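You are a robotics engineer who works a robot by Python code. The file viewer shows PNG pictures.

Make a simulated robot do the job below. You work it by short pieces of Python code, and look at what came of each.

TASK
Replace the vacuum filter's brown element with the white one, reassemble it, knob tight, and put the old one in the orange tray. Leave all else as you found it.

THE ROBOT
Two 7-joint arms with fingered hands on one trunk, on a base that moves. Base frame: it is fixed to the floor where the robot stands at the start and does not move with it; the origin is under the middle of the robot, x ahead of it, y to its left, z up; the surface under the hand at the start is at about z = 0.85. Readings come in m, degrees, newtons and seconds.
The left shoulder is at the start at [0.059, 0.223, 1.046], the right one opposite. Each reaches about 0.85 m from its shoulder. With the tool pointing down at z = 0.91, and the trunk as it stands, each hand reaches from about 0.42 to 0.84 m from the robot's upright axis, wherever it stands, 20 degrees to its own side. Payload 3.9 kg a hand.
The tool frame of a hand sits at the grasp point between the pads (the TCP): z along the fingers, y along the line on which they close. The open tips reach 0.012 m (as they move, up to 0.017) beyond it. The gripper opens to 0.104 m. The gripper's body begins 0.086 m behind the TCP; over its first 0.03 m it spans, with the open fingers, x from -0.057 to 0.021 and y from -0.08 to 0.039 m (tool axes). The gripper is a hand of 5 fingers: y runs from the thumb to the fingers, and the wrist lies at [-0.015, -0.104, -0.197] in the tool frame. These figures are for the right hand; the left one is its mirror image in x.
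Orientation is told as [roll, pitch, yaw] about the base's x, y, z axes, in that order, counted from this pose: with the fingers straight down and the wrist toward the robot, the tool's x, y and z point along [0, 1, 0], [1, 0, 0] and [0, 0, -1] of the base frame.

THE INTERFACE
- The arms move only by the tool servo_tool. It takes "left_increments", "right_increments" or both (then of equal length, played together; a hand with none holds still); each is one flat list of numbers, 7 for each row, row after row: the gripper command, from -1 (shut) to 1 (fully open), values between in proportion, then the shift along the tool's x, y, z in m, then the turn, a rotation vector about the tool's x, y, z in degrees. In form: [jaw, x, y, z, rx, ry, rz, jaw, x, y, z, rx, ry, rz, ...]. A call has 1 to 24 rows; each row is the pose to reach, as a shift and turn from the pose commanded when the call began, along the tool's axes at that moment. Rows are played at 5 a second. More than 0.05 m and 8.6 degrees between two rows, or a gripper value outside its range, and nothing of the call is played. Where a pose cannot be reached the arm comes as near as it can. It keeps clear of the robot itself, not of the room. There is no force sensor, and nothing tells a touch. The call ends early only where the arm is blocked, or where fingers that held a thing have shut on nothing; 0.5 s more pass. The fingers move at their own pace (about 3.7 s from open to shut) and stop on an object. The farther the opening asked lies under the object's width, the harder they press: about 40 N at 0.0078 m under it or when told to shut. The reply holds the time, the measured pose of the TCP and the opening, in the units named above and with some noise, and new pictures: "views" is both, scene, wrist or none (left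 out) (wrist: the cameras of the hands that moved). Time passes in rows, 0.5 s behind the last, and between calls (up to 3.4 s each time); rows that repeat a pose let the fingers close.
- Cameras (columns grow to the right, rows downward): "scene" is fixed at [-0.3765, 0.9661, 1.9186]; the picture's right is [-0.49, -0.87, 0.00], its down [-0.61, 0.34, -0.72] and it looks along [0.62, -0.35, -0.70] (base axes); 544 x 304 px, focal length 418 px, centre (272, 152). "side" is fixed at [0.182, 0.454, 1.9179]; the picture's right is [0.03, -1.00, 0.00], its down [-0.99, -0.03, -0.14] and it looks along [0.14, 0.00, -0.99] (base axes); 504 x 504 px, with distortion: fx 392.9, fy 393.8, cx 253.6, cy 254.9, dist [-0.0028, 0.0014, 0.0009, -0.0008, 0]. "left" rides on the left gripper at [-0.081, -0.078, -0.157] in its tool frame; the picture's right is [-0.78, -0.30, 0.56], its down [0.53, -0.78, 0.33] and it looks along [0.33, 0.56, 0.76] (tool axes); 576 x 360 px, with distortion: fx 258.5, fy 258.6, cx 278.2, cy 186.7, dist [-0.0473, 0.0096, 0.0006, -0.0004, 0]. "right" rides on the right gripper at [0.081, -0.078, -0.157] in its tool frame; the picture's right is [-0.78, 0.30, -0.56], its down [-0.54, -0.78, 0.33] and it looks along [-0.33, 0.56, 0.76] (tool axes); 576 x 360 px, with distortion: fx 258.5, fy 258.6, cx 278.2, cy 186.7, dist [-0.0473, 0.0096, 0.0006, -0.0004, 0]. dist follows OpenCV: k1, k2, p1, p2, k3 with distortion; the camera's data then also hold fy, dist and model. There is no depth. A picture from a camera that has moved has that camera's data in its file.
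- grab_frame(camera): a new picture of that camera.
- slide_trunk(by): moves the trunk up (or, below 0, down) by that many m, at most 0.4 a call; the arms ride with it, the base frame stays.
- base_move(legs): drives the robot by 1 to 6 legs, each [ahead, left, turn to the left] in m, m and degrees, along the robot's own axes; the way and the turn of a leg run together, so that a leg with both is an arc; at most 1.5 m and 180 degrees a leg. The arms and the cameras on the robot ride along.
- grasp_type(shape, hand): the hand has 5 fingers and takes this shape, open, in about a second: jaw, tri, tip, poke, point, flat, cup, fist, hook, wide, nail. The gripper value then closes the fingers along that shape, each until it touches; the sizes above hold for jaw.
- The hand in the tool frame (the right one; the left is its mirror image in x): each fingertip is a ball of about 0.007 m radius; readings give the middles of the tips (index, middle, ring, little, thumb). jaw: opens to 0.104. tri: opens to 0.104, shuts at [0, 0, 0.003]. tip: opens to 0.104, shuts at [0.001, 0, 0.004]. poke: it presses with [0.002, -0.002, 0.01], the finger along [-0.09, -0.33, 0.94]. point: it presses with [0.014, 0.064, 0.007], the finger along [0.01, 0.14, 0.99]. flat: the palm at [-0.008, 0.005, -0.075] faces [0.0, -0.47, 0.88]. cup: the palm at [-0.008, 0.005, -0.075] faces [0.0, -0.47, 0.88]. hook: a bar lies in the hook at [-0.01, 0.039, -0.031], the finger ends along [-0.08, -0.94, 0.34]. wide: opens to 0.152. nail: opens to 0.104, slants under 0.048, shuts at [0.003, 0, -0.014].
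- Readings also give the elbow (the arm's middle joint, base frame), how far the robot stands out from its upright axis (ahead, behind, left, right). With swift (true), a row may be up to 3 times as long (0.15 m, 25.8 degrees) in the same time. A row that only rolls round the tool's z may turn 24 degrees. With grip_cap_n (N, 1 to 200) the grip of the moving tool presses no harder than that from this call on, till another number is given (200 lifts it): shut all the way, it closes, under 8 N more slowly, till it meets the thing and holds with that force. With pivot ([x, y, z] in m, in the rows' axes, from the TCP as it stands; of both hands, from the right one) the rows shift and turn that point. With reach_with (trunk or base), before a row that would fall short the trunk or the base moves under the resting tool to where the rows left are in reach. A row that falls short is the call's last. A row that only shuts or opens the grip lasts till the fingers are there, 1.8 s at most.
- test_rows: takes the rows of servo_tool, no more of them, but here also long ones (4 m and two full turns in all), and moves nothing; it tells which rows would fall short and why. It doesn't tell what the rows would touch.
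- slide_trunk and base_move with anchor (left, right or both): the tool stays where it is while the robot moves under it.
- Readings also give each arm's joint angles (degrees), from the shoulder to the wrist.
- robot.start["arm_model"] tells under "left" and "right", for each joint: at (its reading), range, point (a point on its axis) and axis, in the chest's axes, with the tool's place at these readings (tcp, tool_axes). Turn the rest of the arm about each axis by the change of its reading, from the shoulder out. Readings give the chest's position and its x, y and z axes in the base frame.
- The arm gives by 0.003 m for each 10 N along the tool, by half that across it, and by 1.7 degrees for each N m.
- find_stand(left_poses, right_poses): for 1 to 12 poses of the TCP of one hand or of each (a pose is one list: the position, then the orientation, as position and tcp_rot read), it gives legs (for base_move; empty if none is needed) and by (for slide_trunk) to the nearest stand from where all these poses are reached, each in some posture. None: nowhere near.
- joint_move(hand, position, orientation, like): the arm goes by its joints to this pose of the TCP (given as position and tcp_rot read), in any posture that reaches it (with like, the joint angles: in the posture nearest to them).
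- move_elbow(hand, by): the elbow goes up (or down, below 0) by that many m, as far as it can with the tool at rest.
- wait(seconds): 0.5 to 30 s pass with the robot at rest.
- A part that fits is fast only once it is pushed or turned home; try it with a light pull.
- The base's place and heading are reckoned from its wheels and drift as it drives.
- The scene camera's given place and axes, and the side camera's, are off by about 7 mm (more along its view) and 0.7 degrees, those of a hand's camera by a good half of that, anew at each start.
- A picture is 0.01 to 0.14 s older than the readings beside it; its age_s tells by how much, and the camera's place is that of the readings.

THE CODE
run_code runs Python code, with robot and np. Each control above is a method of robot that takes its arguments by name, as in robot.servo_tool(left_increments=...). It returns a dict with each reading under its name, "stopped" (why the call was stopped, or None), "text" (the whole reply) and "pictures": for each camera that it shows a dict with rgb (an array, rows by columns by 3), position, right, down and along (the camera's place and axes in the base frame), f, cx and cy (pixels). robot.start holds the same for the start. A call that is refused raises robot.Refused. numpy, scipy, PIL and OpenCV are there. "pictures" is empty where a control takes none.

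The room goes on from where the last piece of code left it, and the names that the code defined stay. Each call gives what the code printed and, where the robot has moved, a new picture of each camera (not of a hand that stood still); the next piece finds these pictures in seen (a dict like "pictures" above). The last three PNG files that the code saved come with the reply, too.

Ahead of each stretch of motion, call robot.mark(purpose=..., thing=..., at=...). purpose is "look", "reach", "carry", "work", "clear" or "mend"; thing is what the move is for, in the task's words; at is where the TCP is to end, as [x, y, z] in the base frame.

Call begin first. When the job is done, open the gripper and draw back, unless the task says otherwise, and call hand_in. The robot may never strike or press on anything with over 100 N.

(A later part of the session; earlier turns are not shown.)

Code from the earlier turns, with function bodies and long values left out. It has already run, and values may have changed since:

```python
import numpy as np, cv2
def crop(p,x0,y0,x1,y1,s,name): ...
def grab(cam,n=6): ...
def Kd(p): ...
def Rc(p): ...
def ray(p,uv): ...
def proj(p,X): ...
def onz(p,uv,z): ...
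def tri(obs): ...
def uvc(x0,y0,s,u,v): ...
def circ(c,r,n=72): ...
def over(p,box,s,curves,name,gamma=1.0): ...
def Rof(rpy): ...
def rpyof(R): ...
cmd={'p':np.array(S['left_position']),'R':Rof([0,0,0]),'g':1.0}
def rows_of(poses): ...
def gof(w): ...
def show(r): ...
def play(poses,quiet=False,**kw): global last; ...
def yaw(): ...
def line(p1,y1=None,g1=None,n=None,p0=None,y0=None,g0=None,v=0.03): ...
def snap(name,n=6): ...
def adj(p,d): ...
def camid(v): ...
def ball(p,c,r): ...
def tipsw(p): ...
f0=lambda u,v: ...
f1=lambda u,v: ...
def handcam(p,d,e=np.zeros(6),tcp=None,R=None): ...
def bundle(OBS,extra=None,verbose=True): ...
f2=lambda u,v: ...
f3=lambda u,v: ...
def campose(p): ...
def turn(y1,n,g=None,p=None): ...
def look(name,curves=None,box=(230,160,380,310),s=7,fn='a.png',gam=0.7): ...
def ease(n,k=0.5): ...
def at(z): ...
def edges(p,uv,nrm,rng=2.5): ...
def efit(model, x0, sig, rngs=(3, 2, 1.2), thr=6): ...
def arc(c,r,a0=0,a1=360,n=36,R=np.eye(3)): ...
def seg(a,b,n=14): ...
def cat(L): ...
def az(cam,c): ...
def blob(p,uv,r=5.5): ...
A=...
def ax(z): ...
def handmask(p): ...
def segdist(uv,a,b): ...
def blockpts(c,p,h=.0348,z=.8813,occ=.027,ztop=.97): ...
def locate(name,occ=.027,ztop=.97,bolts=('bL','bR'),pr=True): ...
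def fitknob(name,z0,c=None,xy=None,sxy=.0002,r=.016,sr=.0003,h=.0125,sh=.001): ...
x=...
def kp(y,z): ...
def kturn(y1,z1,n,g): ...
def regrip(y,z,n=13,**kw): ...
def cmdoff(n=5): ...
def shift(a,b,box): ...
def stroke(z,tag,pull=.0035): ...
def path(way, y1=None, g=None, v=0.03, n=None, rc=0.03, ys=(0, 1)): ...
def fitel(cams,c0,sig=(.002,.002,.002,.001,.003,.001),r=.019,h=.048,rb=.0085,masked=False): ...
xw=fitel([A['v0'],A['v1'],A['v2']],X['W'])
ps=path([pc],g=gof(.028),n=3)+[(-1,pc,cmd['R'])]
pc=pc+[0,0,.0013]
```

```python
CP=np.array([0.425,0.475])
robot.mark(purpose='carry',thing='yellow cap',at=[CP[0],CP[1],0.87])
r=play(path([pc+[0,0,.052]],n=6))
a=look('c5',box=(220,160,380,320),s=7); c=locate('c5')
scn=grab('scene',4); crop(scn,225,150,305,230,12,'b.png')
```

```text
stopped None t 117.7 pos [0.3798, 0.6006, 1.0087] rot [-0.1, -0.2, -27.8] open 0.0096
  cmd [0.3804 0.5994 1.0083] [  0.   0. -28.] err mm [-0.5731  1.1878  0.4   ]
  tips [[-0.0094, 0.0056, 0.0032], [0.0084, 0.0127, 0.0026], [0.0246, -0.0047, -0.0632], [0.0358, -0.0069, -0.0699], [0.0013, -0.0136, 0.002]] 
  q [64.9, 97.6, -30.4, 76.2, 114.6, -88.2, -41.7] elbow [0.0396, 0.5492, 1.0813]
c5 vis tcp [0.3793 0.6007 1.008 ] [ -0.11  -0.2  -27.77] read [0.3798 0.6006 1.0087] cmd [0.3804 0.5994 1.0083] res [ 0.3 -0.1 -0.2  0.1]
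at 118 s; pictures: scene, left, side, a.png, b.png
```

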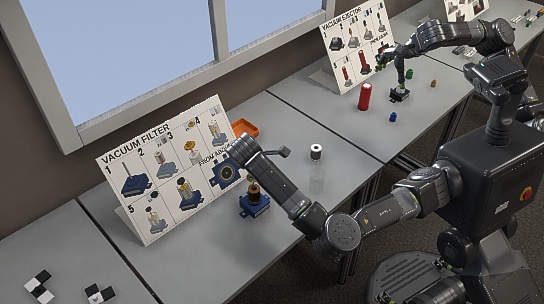

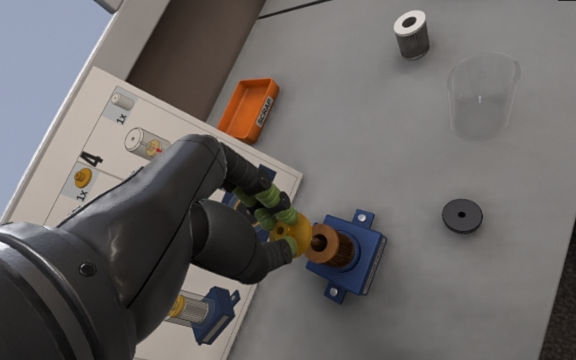

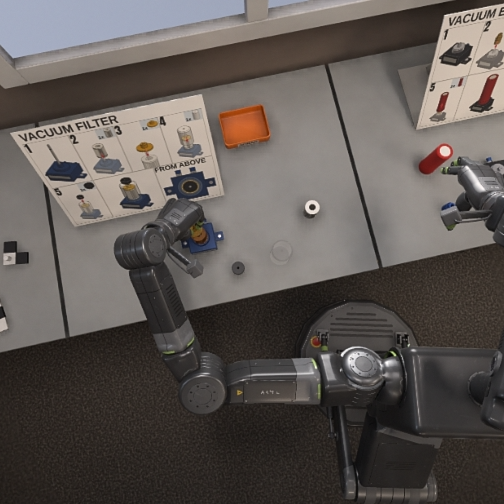

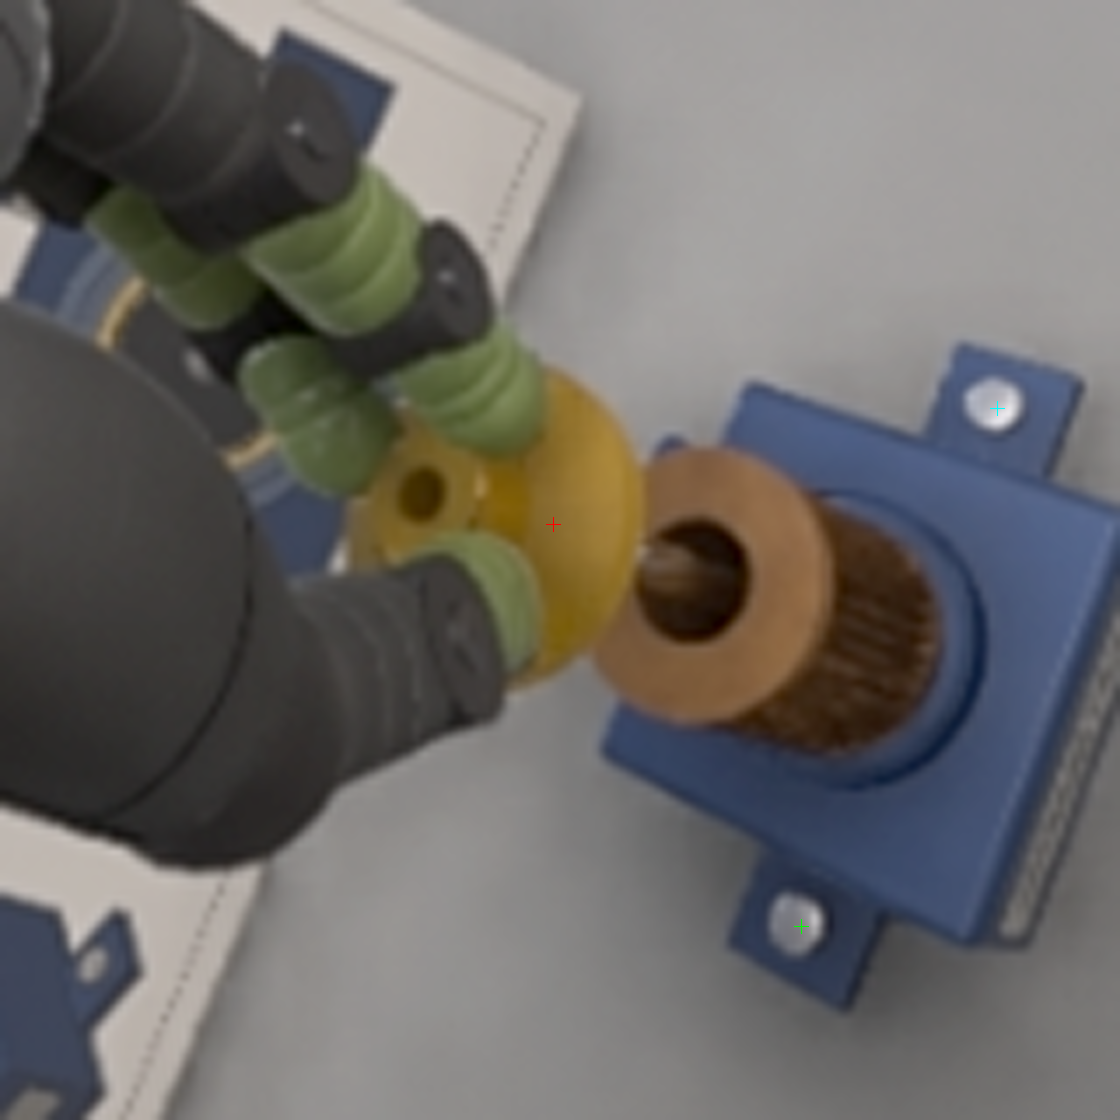

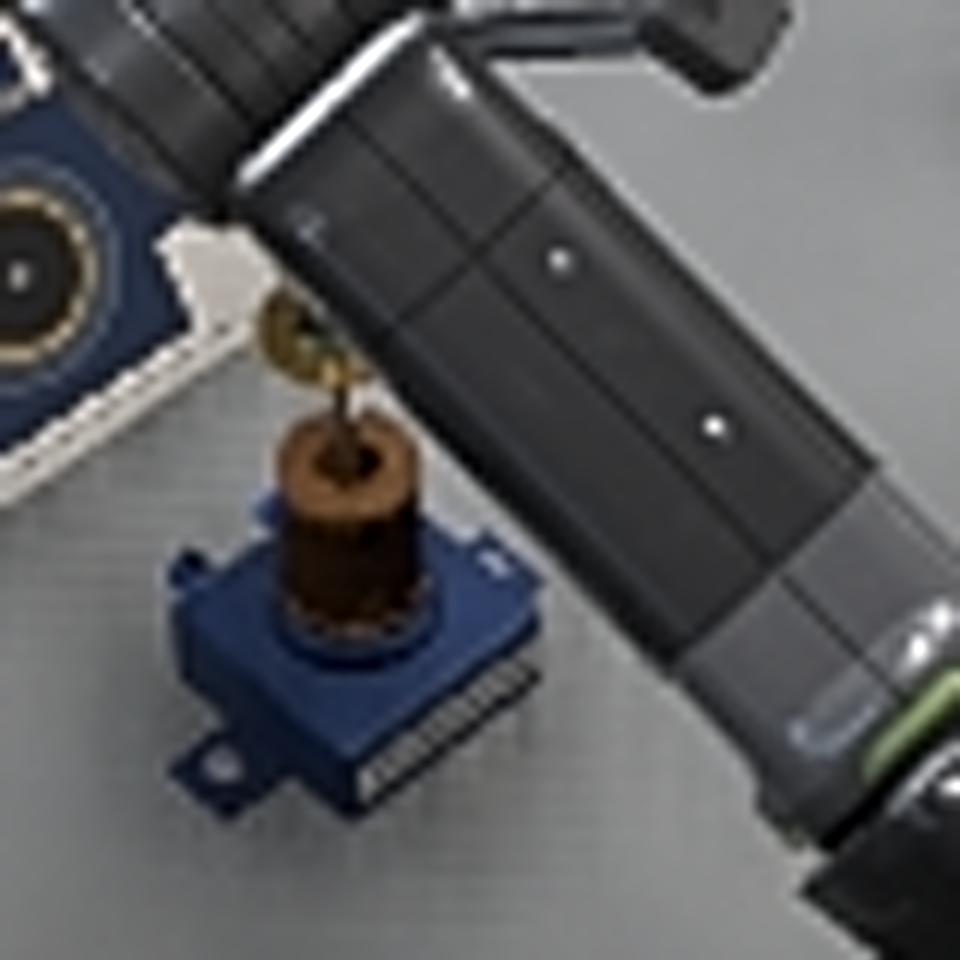

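```python
def fitring(c,c0,sig,r=.0191,rb=.0084,a0=-100,a1=100,b0=0,b1=360,rngs=(2.5,1.5,1)):
    c=dict(c); c['mask']=handmask(c); a=az(c,np.array(c0))
    def model(x): return [(c,c)+cat([arc(x[:3],x[3],a+a0,a+a1,36),arc(x[:3],x[4],a+b0,a+b1,n=24)])]
    x,q=efit(model,[*c0,r,rb],list(sig)+[.00005,.00005],rngs=rngs); print('ring',x,q); return x
xb=fitring(c,ax(.94),[.0003,.0003,.003],b0=-140,b1=140)
over(c,(290,205,370,285),12,[circ(xb[:3],xb[3]),circ(xb[:3],xb[4]),circ(xb[:3]-[0,0,.048],xb[3])],'b.png',.8)
r=play(path([[CP[0],CP[1],1.012],[CP[0],CP[1],0.868]],rc=.07,n=12))
a=look('c6',box=(200,140,400,330),s=6)
```

```text
ring [0.3794 0.5991 0.9411 0.0191 0.0086] (55, 0.08)
stopped None t 120.6 pos [0.4246, 0.4745, 0.8673] rot [-0.1, -0.1, -27.8] open 0.0094
  cmd [0.425 0.475 0.868] [  0.   0. -28.] err mm [-0.4 -0.5 -0.7]
  tips [[-0.0094, 0.0056, 0.0032], [0.0084, 0.0127, 0.0026], [0.0239, -0.005, -0.0625], [0.0369, -0.0057, -0.0693], [-0.0001, -0.0155, 0.0027]] 
  q [55.3, 100.7, -48.9, 104.6, 112.8, -51.3, -27.7] elbow [0.0362, 0.5499, 1.0899]
at 121 s; pictures: scene, left, side, b.png, a.png
```

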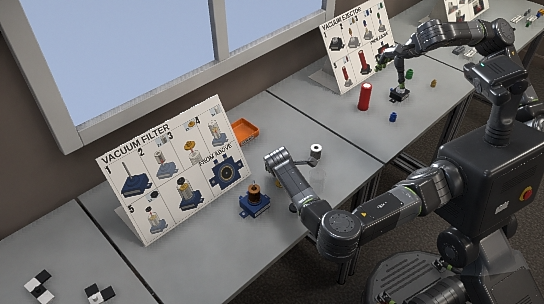

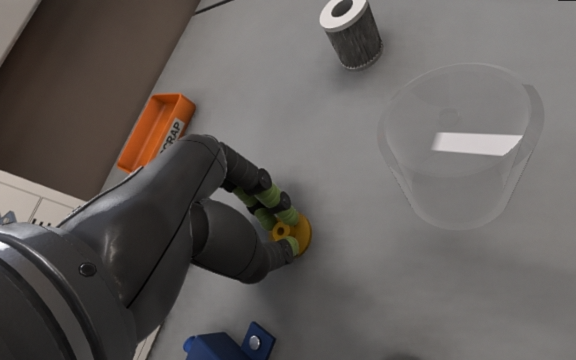

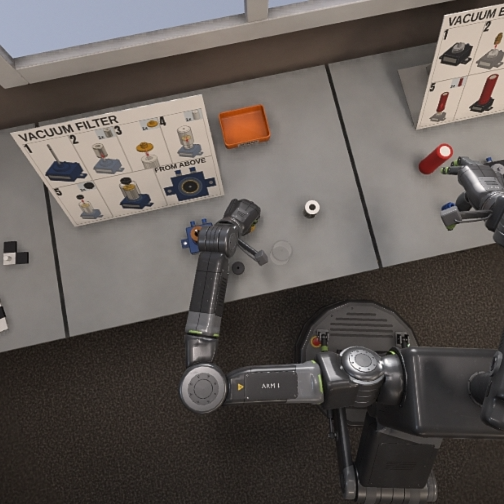

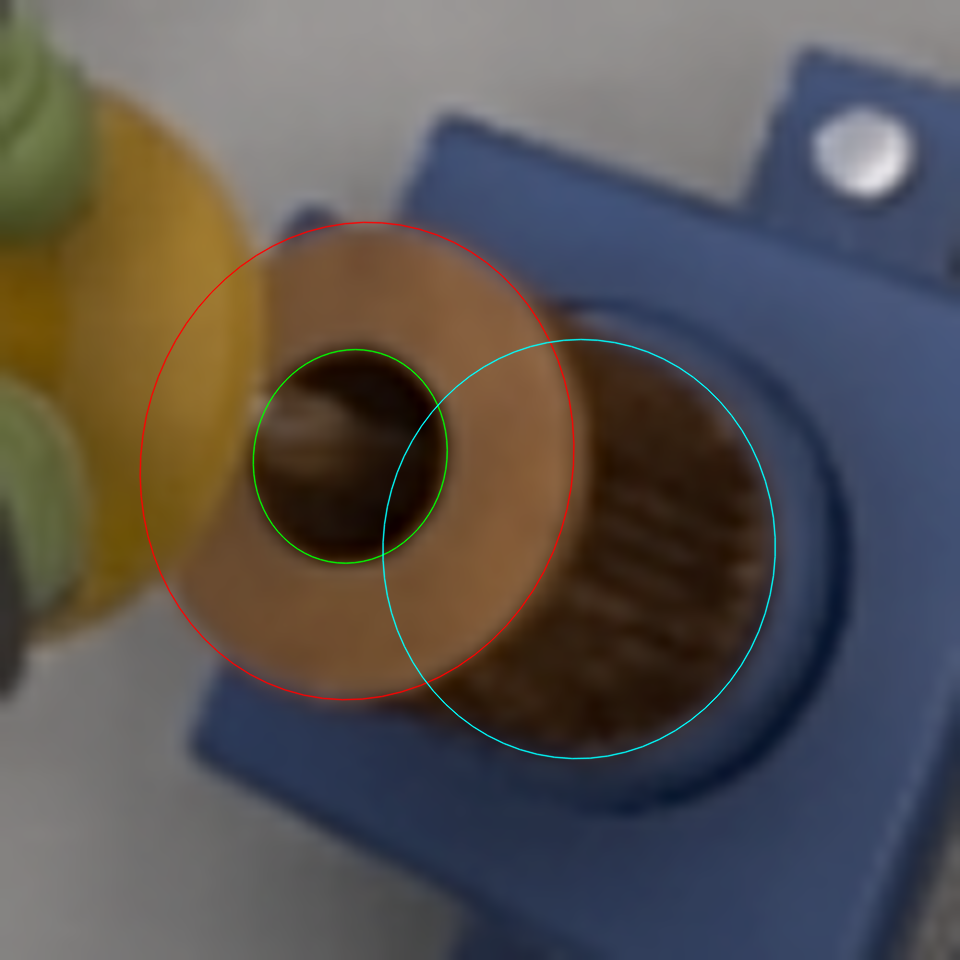

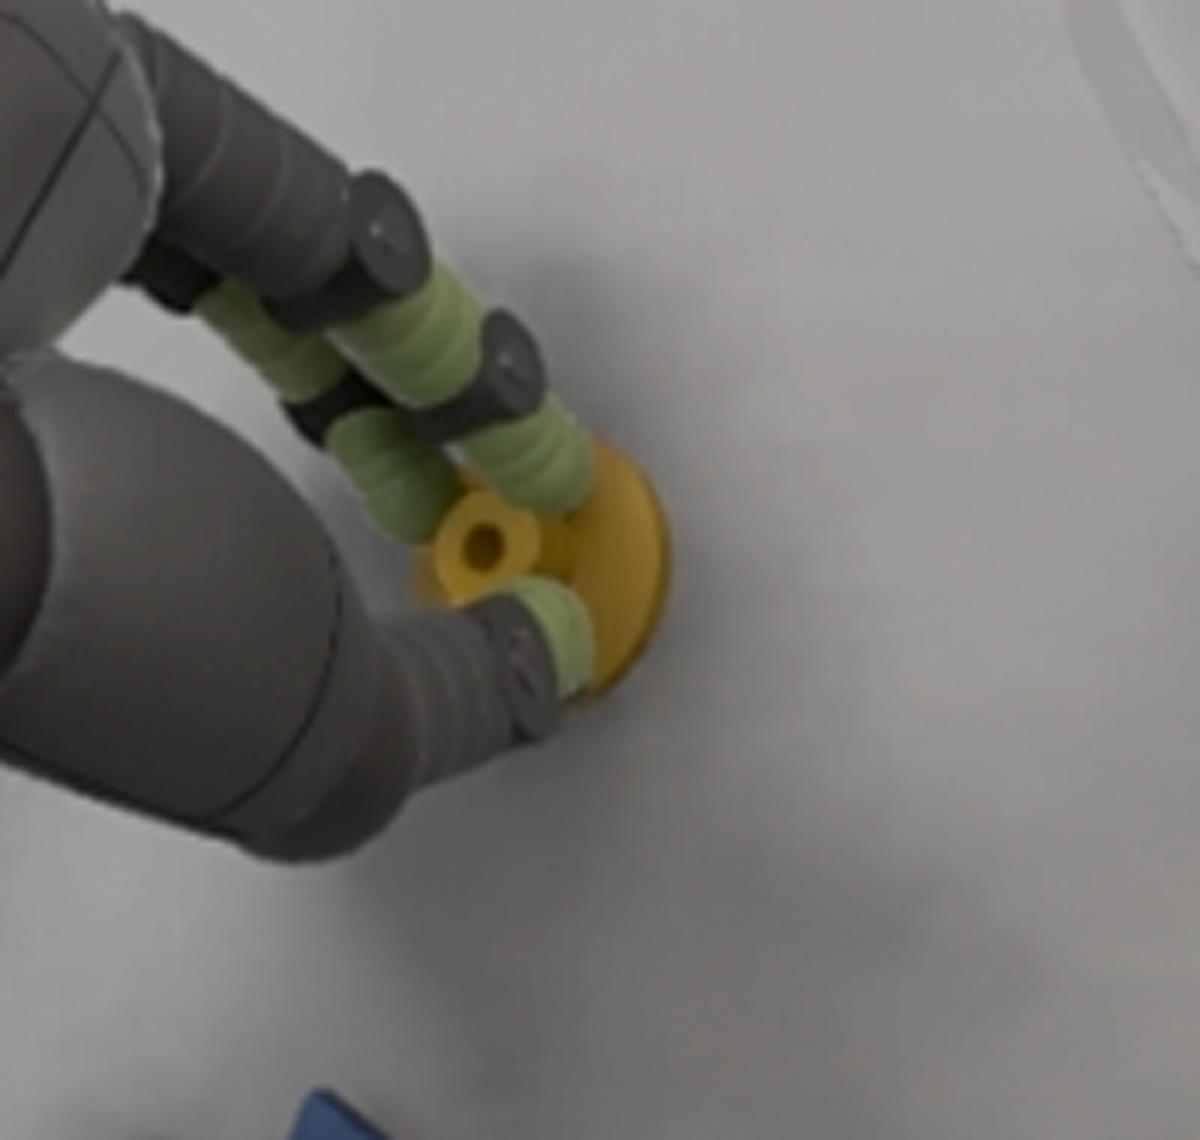

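```python
robot.mark(purpose='clear',thing='yellow cap',at=[CP[0],CP[1],0.90])
r=play([(gof(.03),cmd['p'],cmd['R'])])
a=look('c7',box=(230,170,350,290),s=8,fn='b.png')
pe=ax(.929)+[.0004,0,0]
robot.mark(purpose='reach',thing='brown element',at=list(pe))
r=play(path([[CP[0],CP[1],1.0],[pe[0],pe[1],1.025],pe],g=gof(.062),rc=[.06,.025],n=15))
a=look('e1',box=(220,160,380,320),s=7); c=locate('e1')
TR=np.array([onz(A['sd'],uv,.877) for uv in [(219,112),(264,104),(272,139.5),(226.5,149)]]); print(TR,TR.mean(0))
```

```text
stopped None t 122.0 pos [0.4245, 0.4744, 0.8674] rot [-0.1, -0.1, -27.8] open 0.0297
  cmd [0.425 0.475 0.868] [  0.   0. -28.] err mm [-0.5 -0.6 -0.6]
  tips [[-0.0086, 0.0228, 0.0037], [0.0084, 0.0222, 0.0044], [0.0249, -0.0074, -0.0561], [0.037, -0.0066, -0.0643], [0.0004, -0.0231, 0.0036]] 
  q [55.3, 100.7, -48.9, 104.6, 112.8, -51.4, -27.7] elbow [0.0362, 0.5499, 1.0899]
stopped None t 125.3 pos [0.379, 0.5993, 0.929] rot [-0.1, -0.2, -27.8] open 0.0604
  cmd [0.3802 0.5989 0.929 ] [  0.   0. -28.] err mm [-1.1731  0.3878  0.    ]
  tips [[-0.0093, 0.0376, 0.0036], [0.0083, 0.0375, 0.0038], [0.025, -0.0077, -0.0547], [0.036, -0.0073, -0.0629], [0.0, -0.0394, 0.0036]] 
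  q [64.2, 104.1, -49.8, 82.3, 124.8, -70.9, -49.4] elbow [0.0166, 0.5427, 1.0947]
e1 vis tcp [0.3777 0.5993 0.9307] [ -0.27  -0.33 -27.37] read [0.379  0.5993 0.929 ] cmd [0.3802 0.5989 0.929 ] res [ 1.9  1.3 -2.  -1.3]
[[0.741  0.5665 0.877 ]
 [0.7693 0.4404 0.877 ]
 [0.6639 0.4152 0.877 ]
 [0.6319 0.5409 0.877 ]] [0.7015 0.4908 0.877 ]
at 125 s; pictures: scene, left, side, b.png, a.png
```

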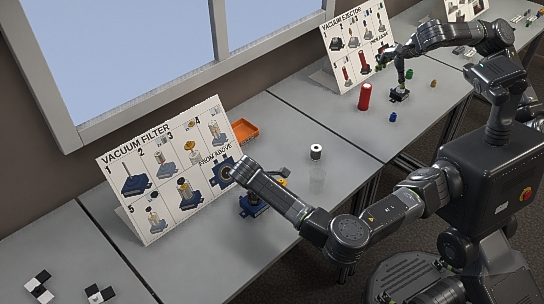

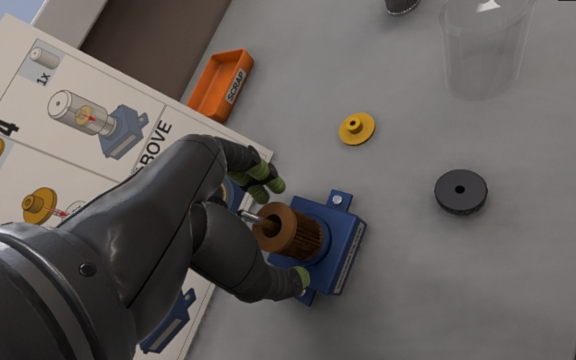

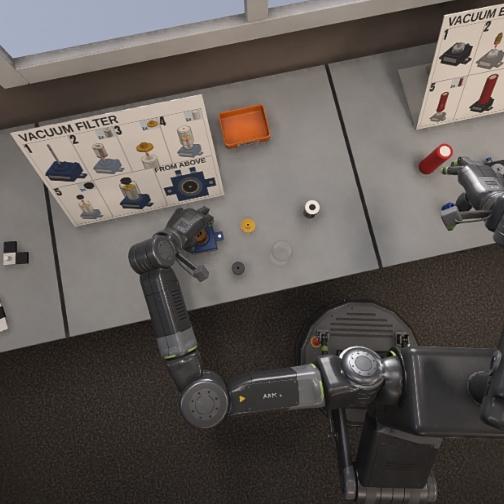

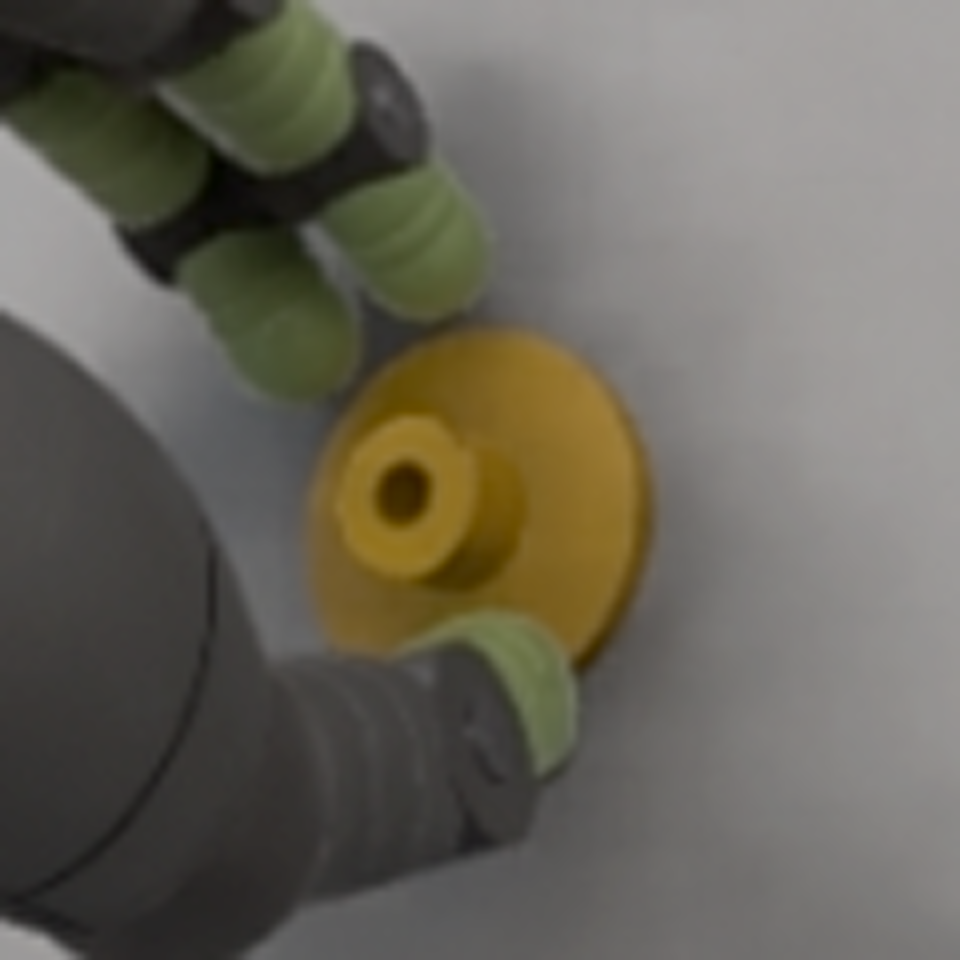

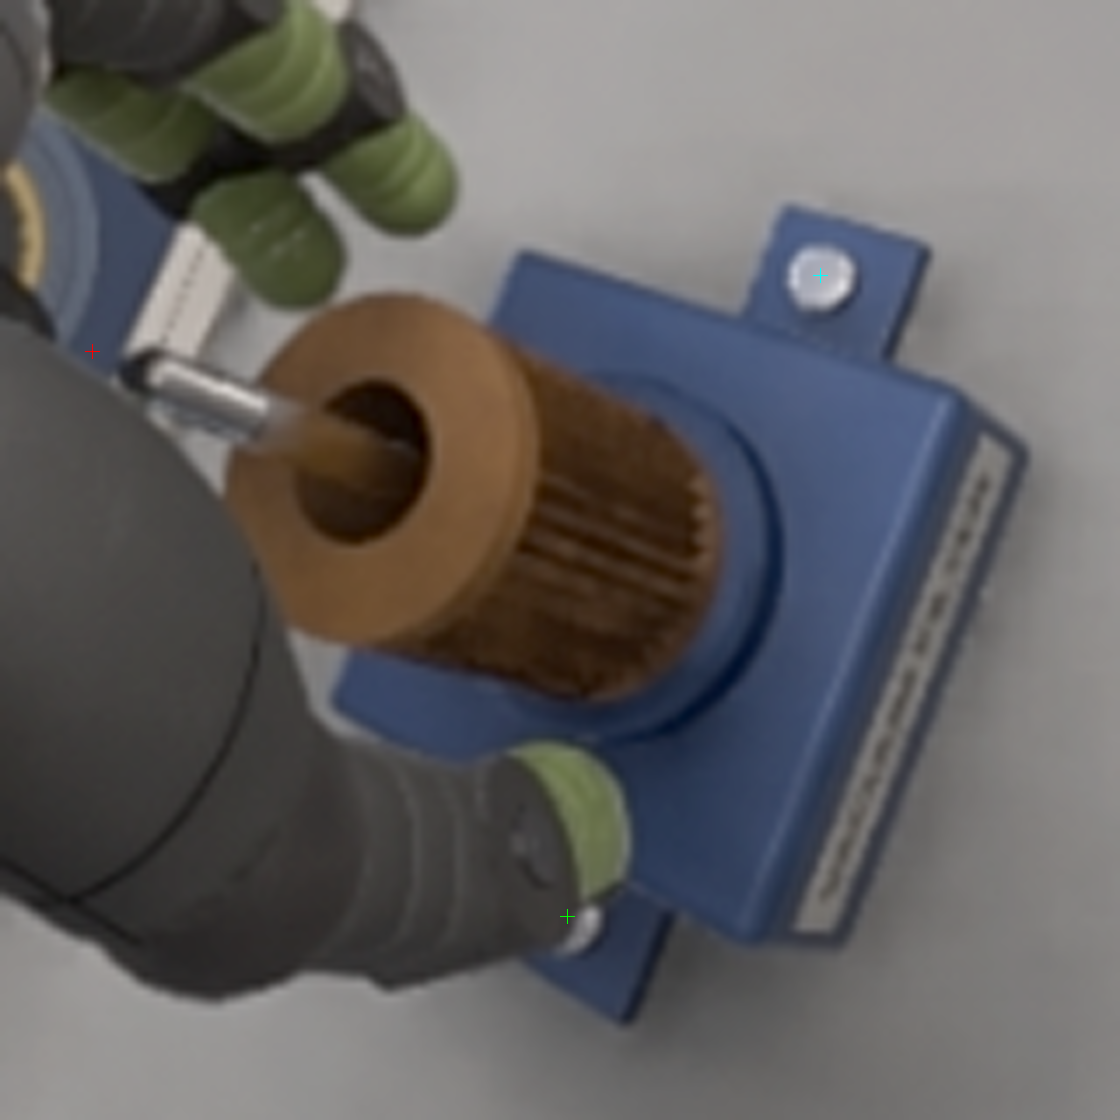

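```python
r=play([(-1,cmd['p'],cmd['R'])],grip_cap_n=14)
a=look('e2',box=(220,160,380,320),s=6,fn='b.png'); c=locate('e2')
TP=np.array([0.703,0.480])
robot.mark(purpose='carry',thing='brown element',at=[TP[0],TP[1],0.891])
r=play(path([pe+[0,0,.102]],n=8))
a=look('e3',box=(220,160,400,320),s=6); c=locate('e3')
```

```text
stopped None t 127.3 pos [0.3791, 0.5993, 0.9291] rot [-0.1, -0.2, -27.8] open 0.0306
  cmd [0.3802 0.5989 0.929 ] [  0.   0. -28.] err mm [-1.0731  0.3878  0.1   ]
  tips [[-0.0094, 0.021, 0.0033], [0.0088, 0.0206, 0.0029], [0.0245, -0.0078, -0.0601], [0.0368, -0.007, -0.0658], [0.0002, -0.0238, 0.0036]] 
  q [64.2, 104.1, -49.8, 82.3, 124.8, -70.9, -49.4] elbow [0.0138, 0.5445, 1.0934]
e2 vis tcp [0.3788 0.5991 0.9296] [ -0.11  -0.21 -27.77] read [0.3791 0.5993 0.9291] cmd [0.3802 0.5989 0.929 ] res [ 0.1  0.2 -0.1 -0.2]
stopped None t 129.3 pos [0.38, 0.6012, 1.0304] rot [-0.1, -0.2, -27.8] open 0.0304
  cmd [0.3802 0.5989 1.031 ] [  0.   0. -28.] err mm [-0.1731  2.2878 -0.6   ]
  tips [[-0.0093, 0.0203, 0.0048], [0.0092, 0.0204, 0.0033], [0.0252, -0.0043, -0.0661], [0.0372, -0.0049, -0.0694], [0.0002, -0.0238, 0.0036]] 
  q [64.9, 92.5, -19.9, 73.5, 107.6, -96.5, -39.0] elbow [0.062, 0.5511, 1.0649]
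e3 vis tcp [0.3794 0.601  1.0302] [ -0.13  -0.2  -27.73] read [0.38   0.6012 1.0304] cmd [0.3802 0.5989 1.031 ] res [ 0.4  0.2 -0.4 -0.2]
at 129 s; pictures: scene, left, side, b.png, a.png
```

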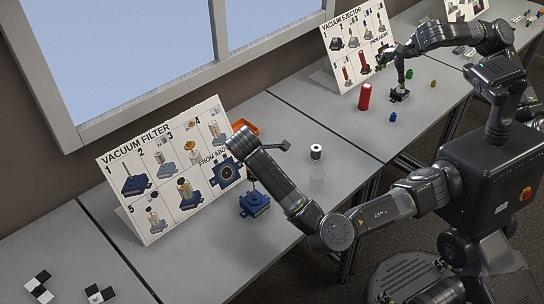

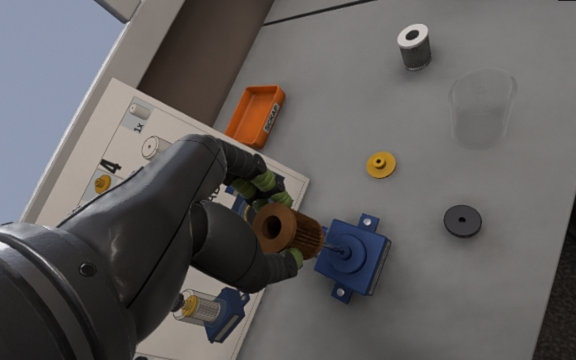

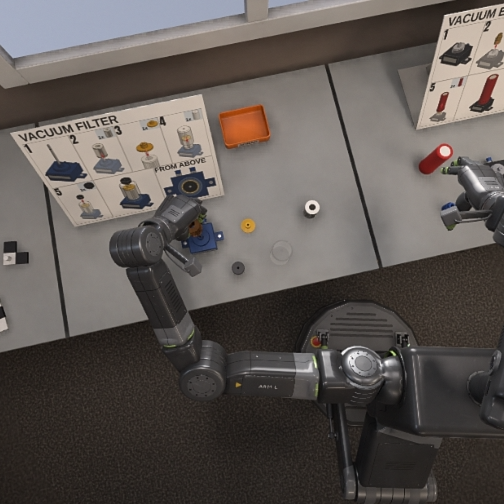

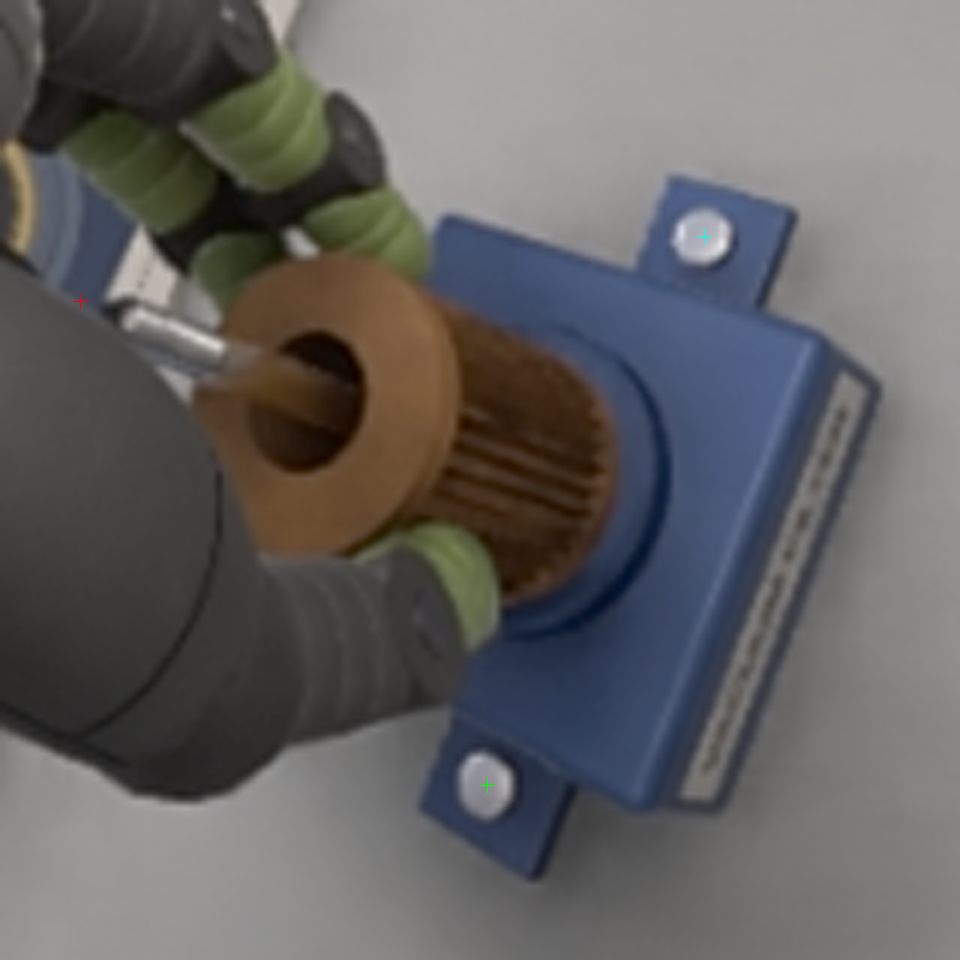

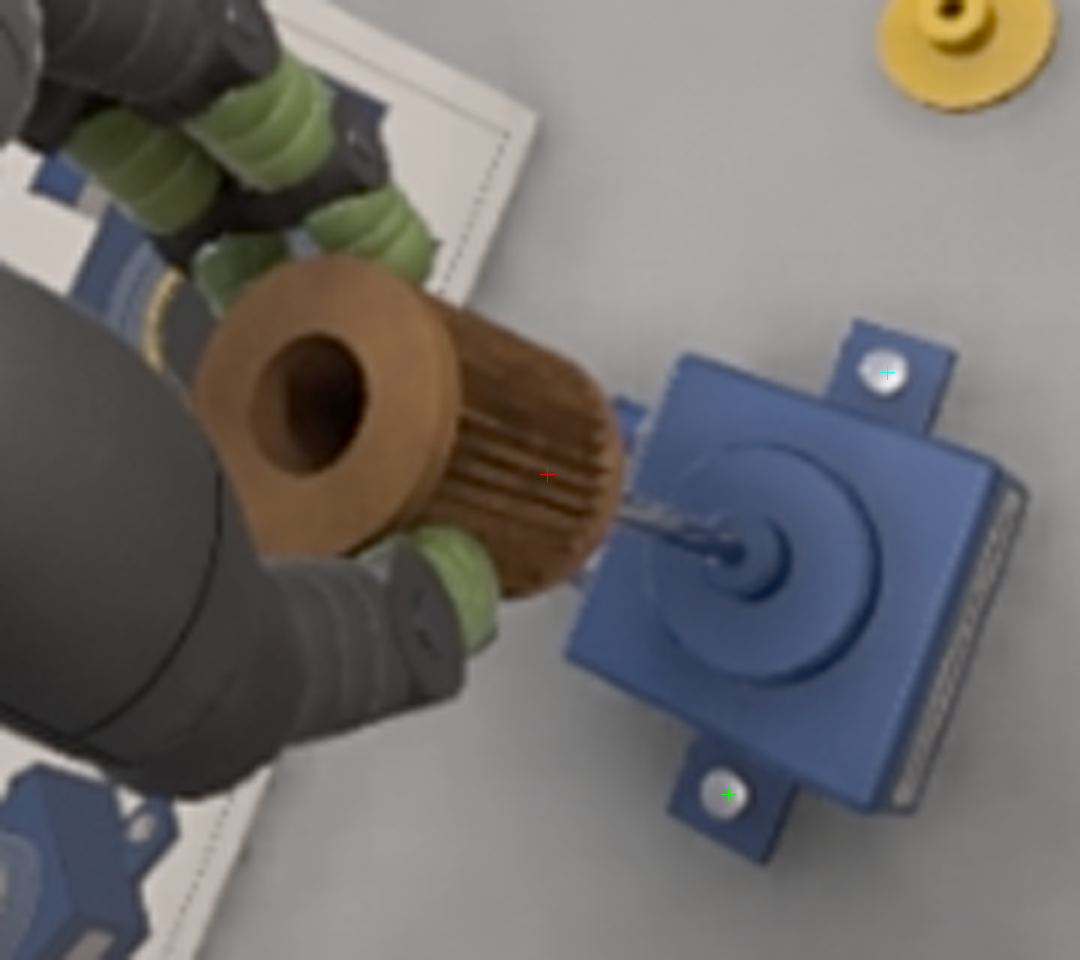

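```python
over(c,(315,225,385,290),14,[circ(ax(.8893),.023),circ(ax(.8813),.023),circ(ax(.8893),.008),circ(ax(.897),.008)],'b.png',.7)
ps=path([[0.53,0.435,1.025],[TP[0],TP[1],0.975],[TP[0],TP[1],0.8925]],y1=25,rc=[.09,.045],n=18)
t=robot.test_rows(left_increments=rows_of(ps)); print(t['text'][:200]); assert t['text'].startswith('every')
r=play(ps)
a=look('e4',box=(180,100,440,340),s=4)
```

```text
every row is in reach
left fingertips at the last pose, as now bent (base frame): [[0.726, 0.48, 0.889], [0.718, 0.497, 0.889], [0.689, 0.501, 0.959], [0.683, 0.512, 0.963], [0.681, 0.47, 0.89]]
stopped None t 133.3 pos [0.7012, 0.4817, 0.8933] rot [-0.1, 0.2, 25.1] open 0.0303
  cmd [0.703  0.48   0.8925] [ 0.  0. 25.] err mm [-1.8  1.7  0.8]
  tips [[-0.0093, 0.0203, 0.0048], [0.0072, 0.0208, 0.0046], [0.0252, -0.0043, -0.0661], [0.0372, -0.0049, -0.0694], [-0.0026, -0.0235, 0.0028]] 
  q [85.4, 40.4, -41.5, 50.6, 40.4, -76.7, 22.7] elbow [0.3156, 0.4243, 0.9998]
at 133 s; pictures: scene, left, side, b.png, a.png
```

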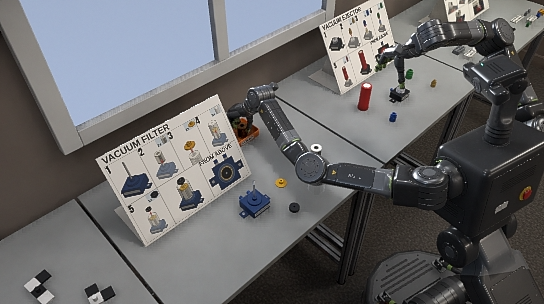

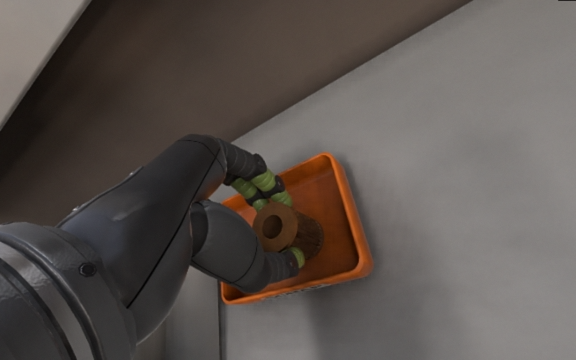

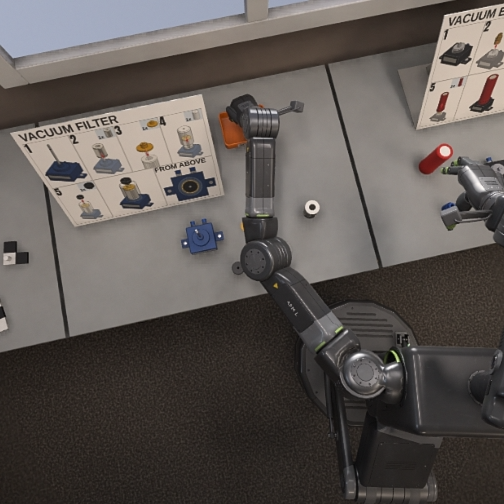

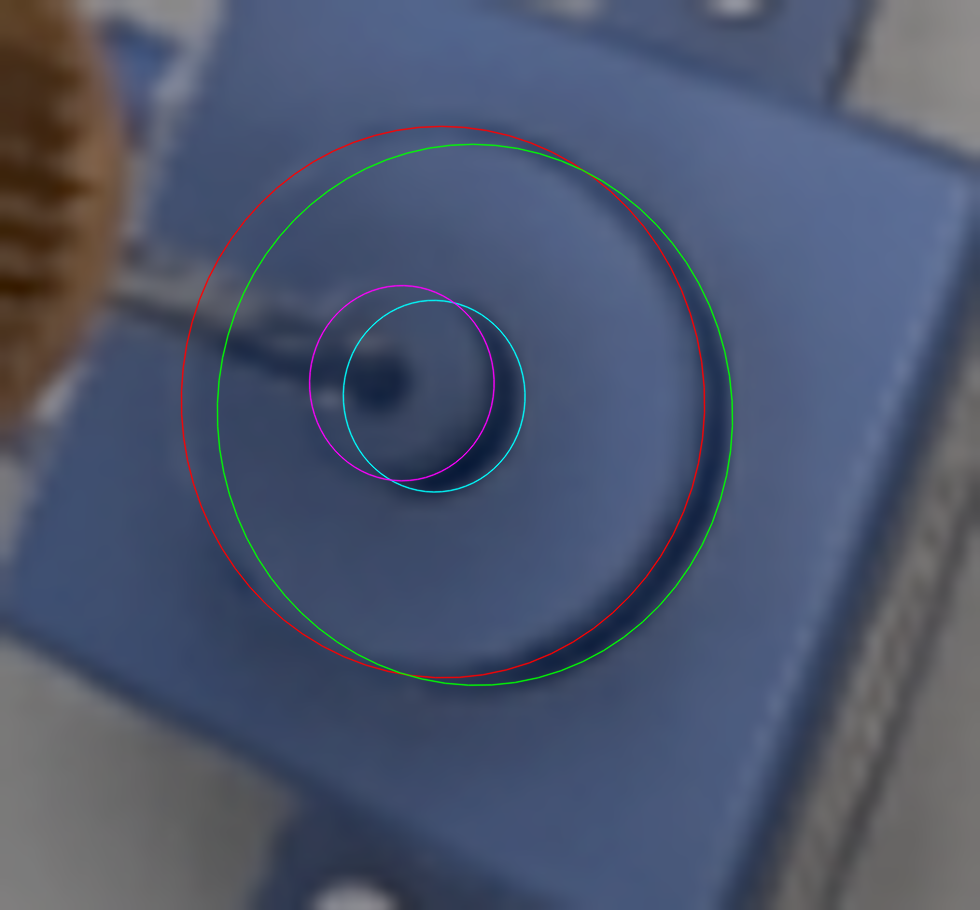

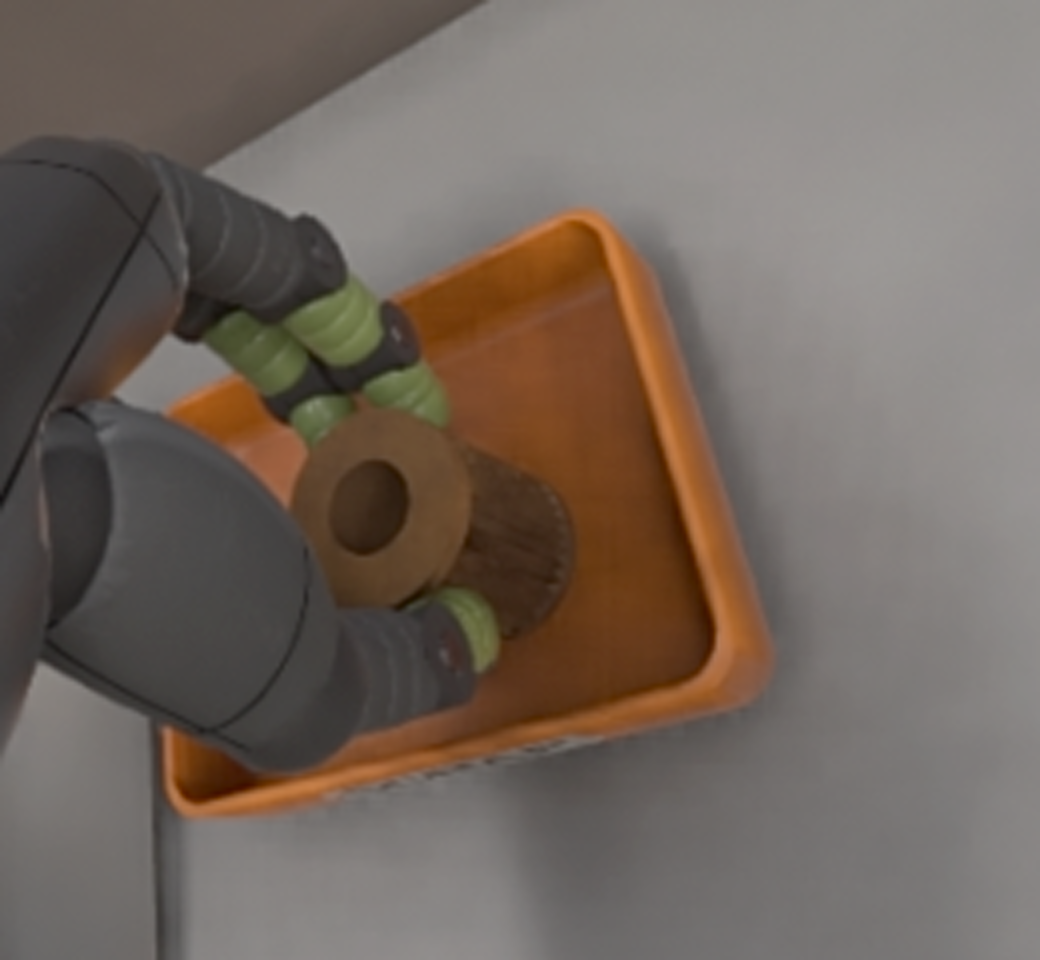

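```python
robot.mark(purpose='clear',thing='brown element',at=[TP[0],TP[1],0.96])
r=play([(gof(.058),cmd['p'],cmd['R'])])
a=look('e5',box=(180,100,440,340),s=3,fn='b.png')
WP=np.array([0.468,0.3058])
robot.mark(purpose='reach',thing='white element',at=[WP[0],WP[1],0.889])
ps=path([[TP[0],TP[1],1.0],[WP[0],WP[1],0.985],[WP[0],WP[1],0.925]],y1=-10,g=gof(.062),rc=[.05,.05],n=13)
t=robot.test_rows(left_increments=rows_of(ps)); assert t['text'].startswith('every'),t['text']
r=play(ps)
a=look('w1',box=(220,160,380,320),s=6)
x=fitel([a],xw[:3],sig=(.003,.003,.0005,.00003,.003,.00003),r=.0191,rb=.0084); print(a['Rt'].T@(x[:3]-a['tt']))
```

```text
stopped None t 135.0 pos [0.7026, 0.481, 0.8917] rot [0.1, 0.3, 24.8] open 0.0575
  cmd [0.703  0.48   0.8925] [ 0.  0. 25.] err mm [-0.4  1.  -0.8]
  tips [[-0.0094, 0.0364, 0.0042], [0.0076, 0.035, 0.0042], [0.0243, -0.007, -0.0564], [0.0374, -0.0077, -0.0623], [0.0, -0.0368, 0.0029]] 
  q [85.3, 40.5, -41.5, 50.7, 40.4, -76.7, 22.7] elbow [0.311, 0.4286, 0.9959]
Traceback (most recent call last):
  File "code48", line 9, in <module>
    r=play(ps)
  File "code6", line 9, in play
    r=robot.servo_tool(left_increments=rows_of(poses),**kw)
Refused: row 6 steps farther than a row can; nothing moved
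at 135 s; pictures: scene, left, side, b.png
```

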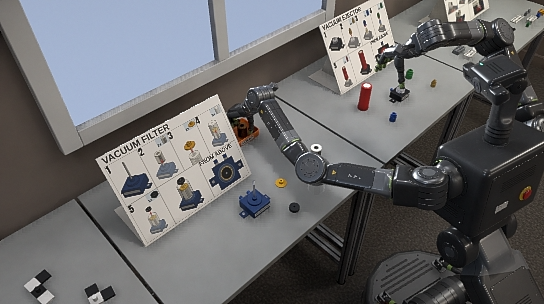

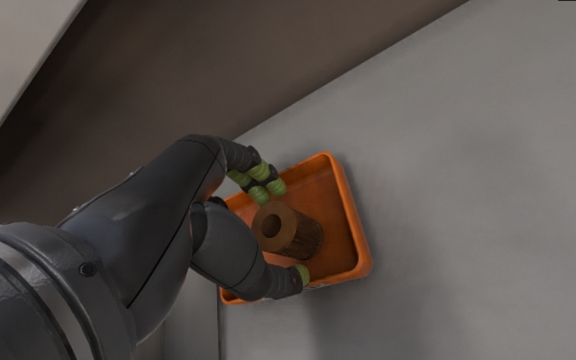

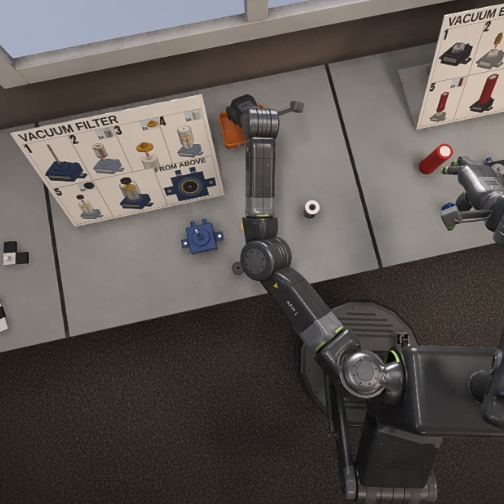

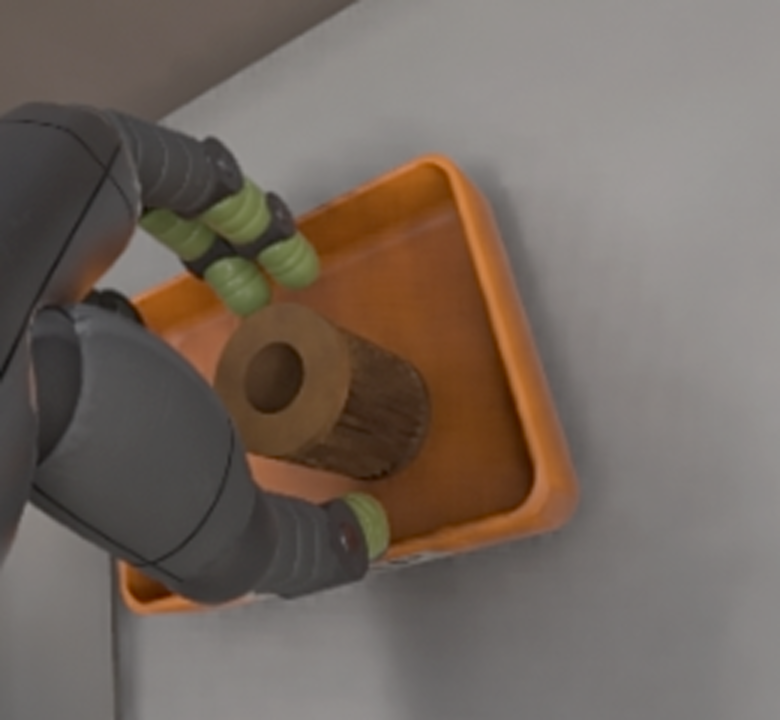

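```python
ps=path([[TP[0],TP[1],1.0],[WP[0],WP[1],0.985],[WP[0],WP[1],0.925]],y1=-10,g=gof(.062),rc=[.05,.05],n=17)
r=play(ps)
a=look('w1',box=(220,160,380,320),s=6)
x=fitel([a],xw[:3],sig=(.003,.003,.0005,.00003,.003,.00003),r=.0191,rb=.0084); print(a['Rt'].T@(x[:3]-a['tt']))
```

```text
stopped None t 138.8 pos [0.4692, 0.3046, 0.9245] rot [0.0, 0.3, -9.7] open 0.0616
  cmd [0.468  0.3058 0.925 ] [  0.   0. -10.] err mm [ 1.2 -1.2 -0.5]
  tips [[-0.0092, 0.0382, 0.004], [0.0078, 0.0382, 0.0043], [0.0252, -0.0072, -0.055], [0.0374, -0.0077, -0.0623], [0.0003, -0.0382, 0.0021]] 
  q [60.8, 65.7, -26.6, 122.8, 68.9, -90.3, 32.8] elbow [0.1816, 0.5193, 0.9684]
el [0.4686 0.3051 0.9001 0.0191 0.048  0.0087] (68, 0.1)
[ 0.0004 -0.0005  0.0244]
at 139 s; pictures: scene, left, side, a.png
```

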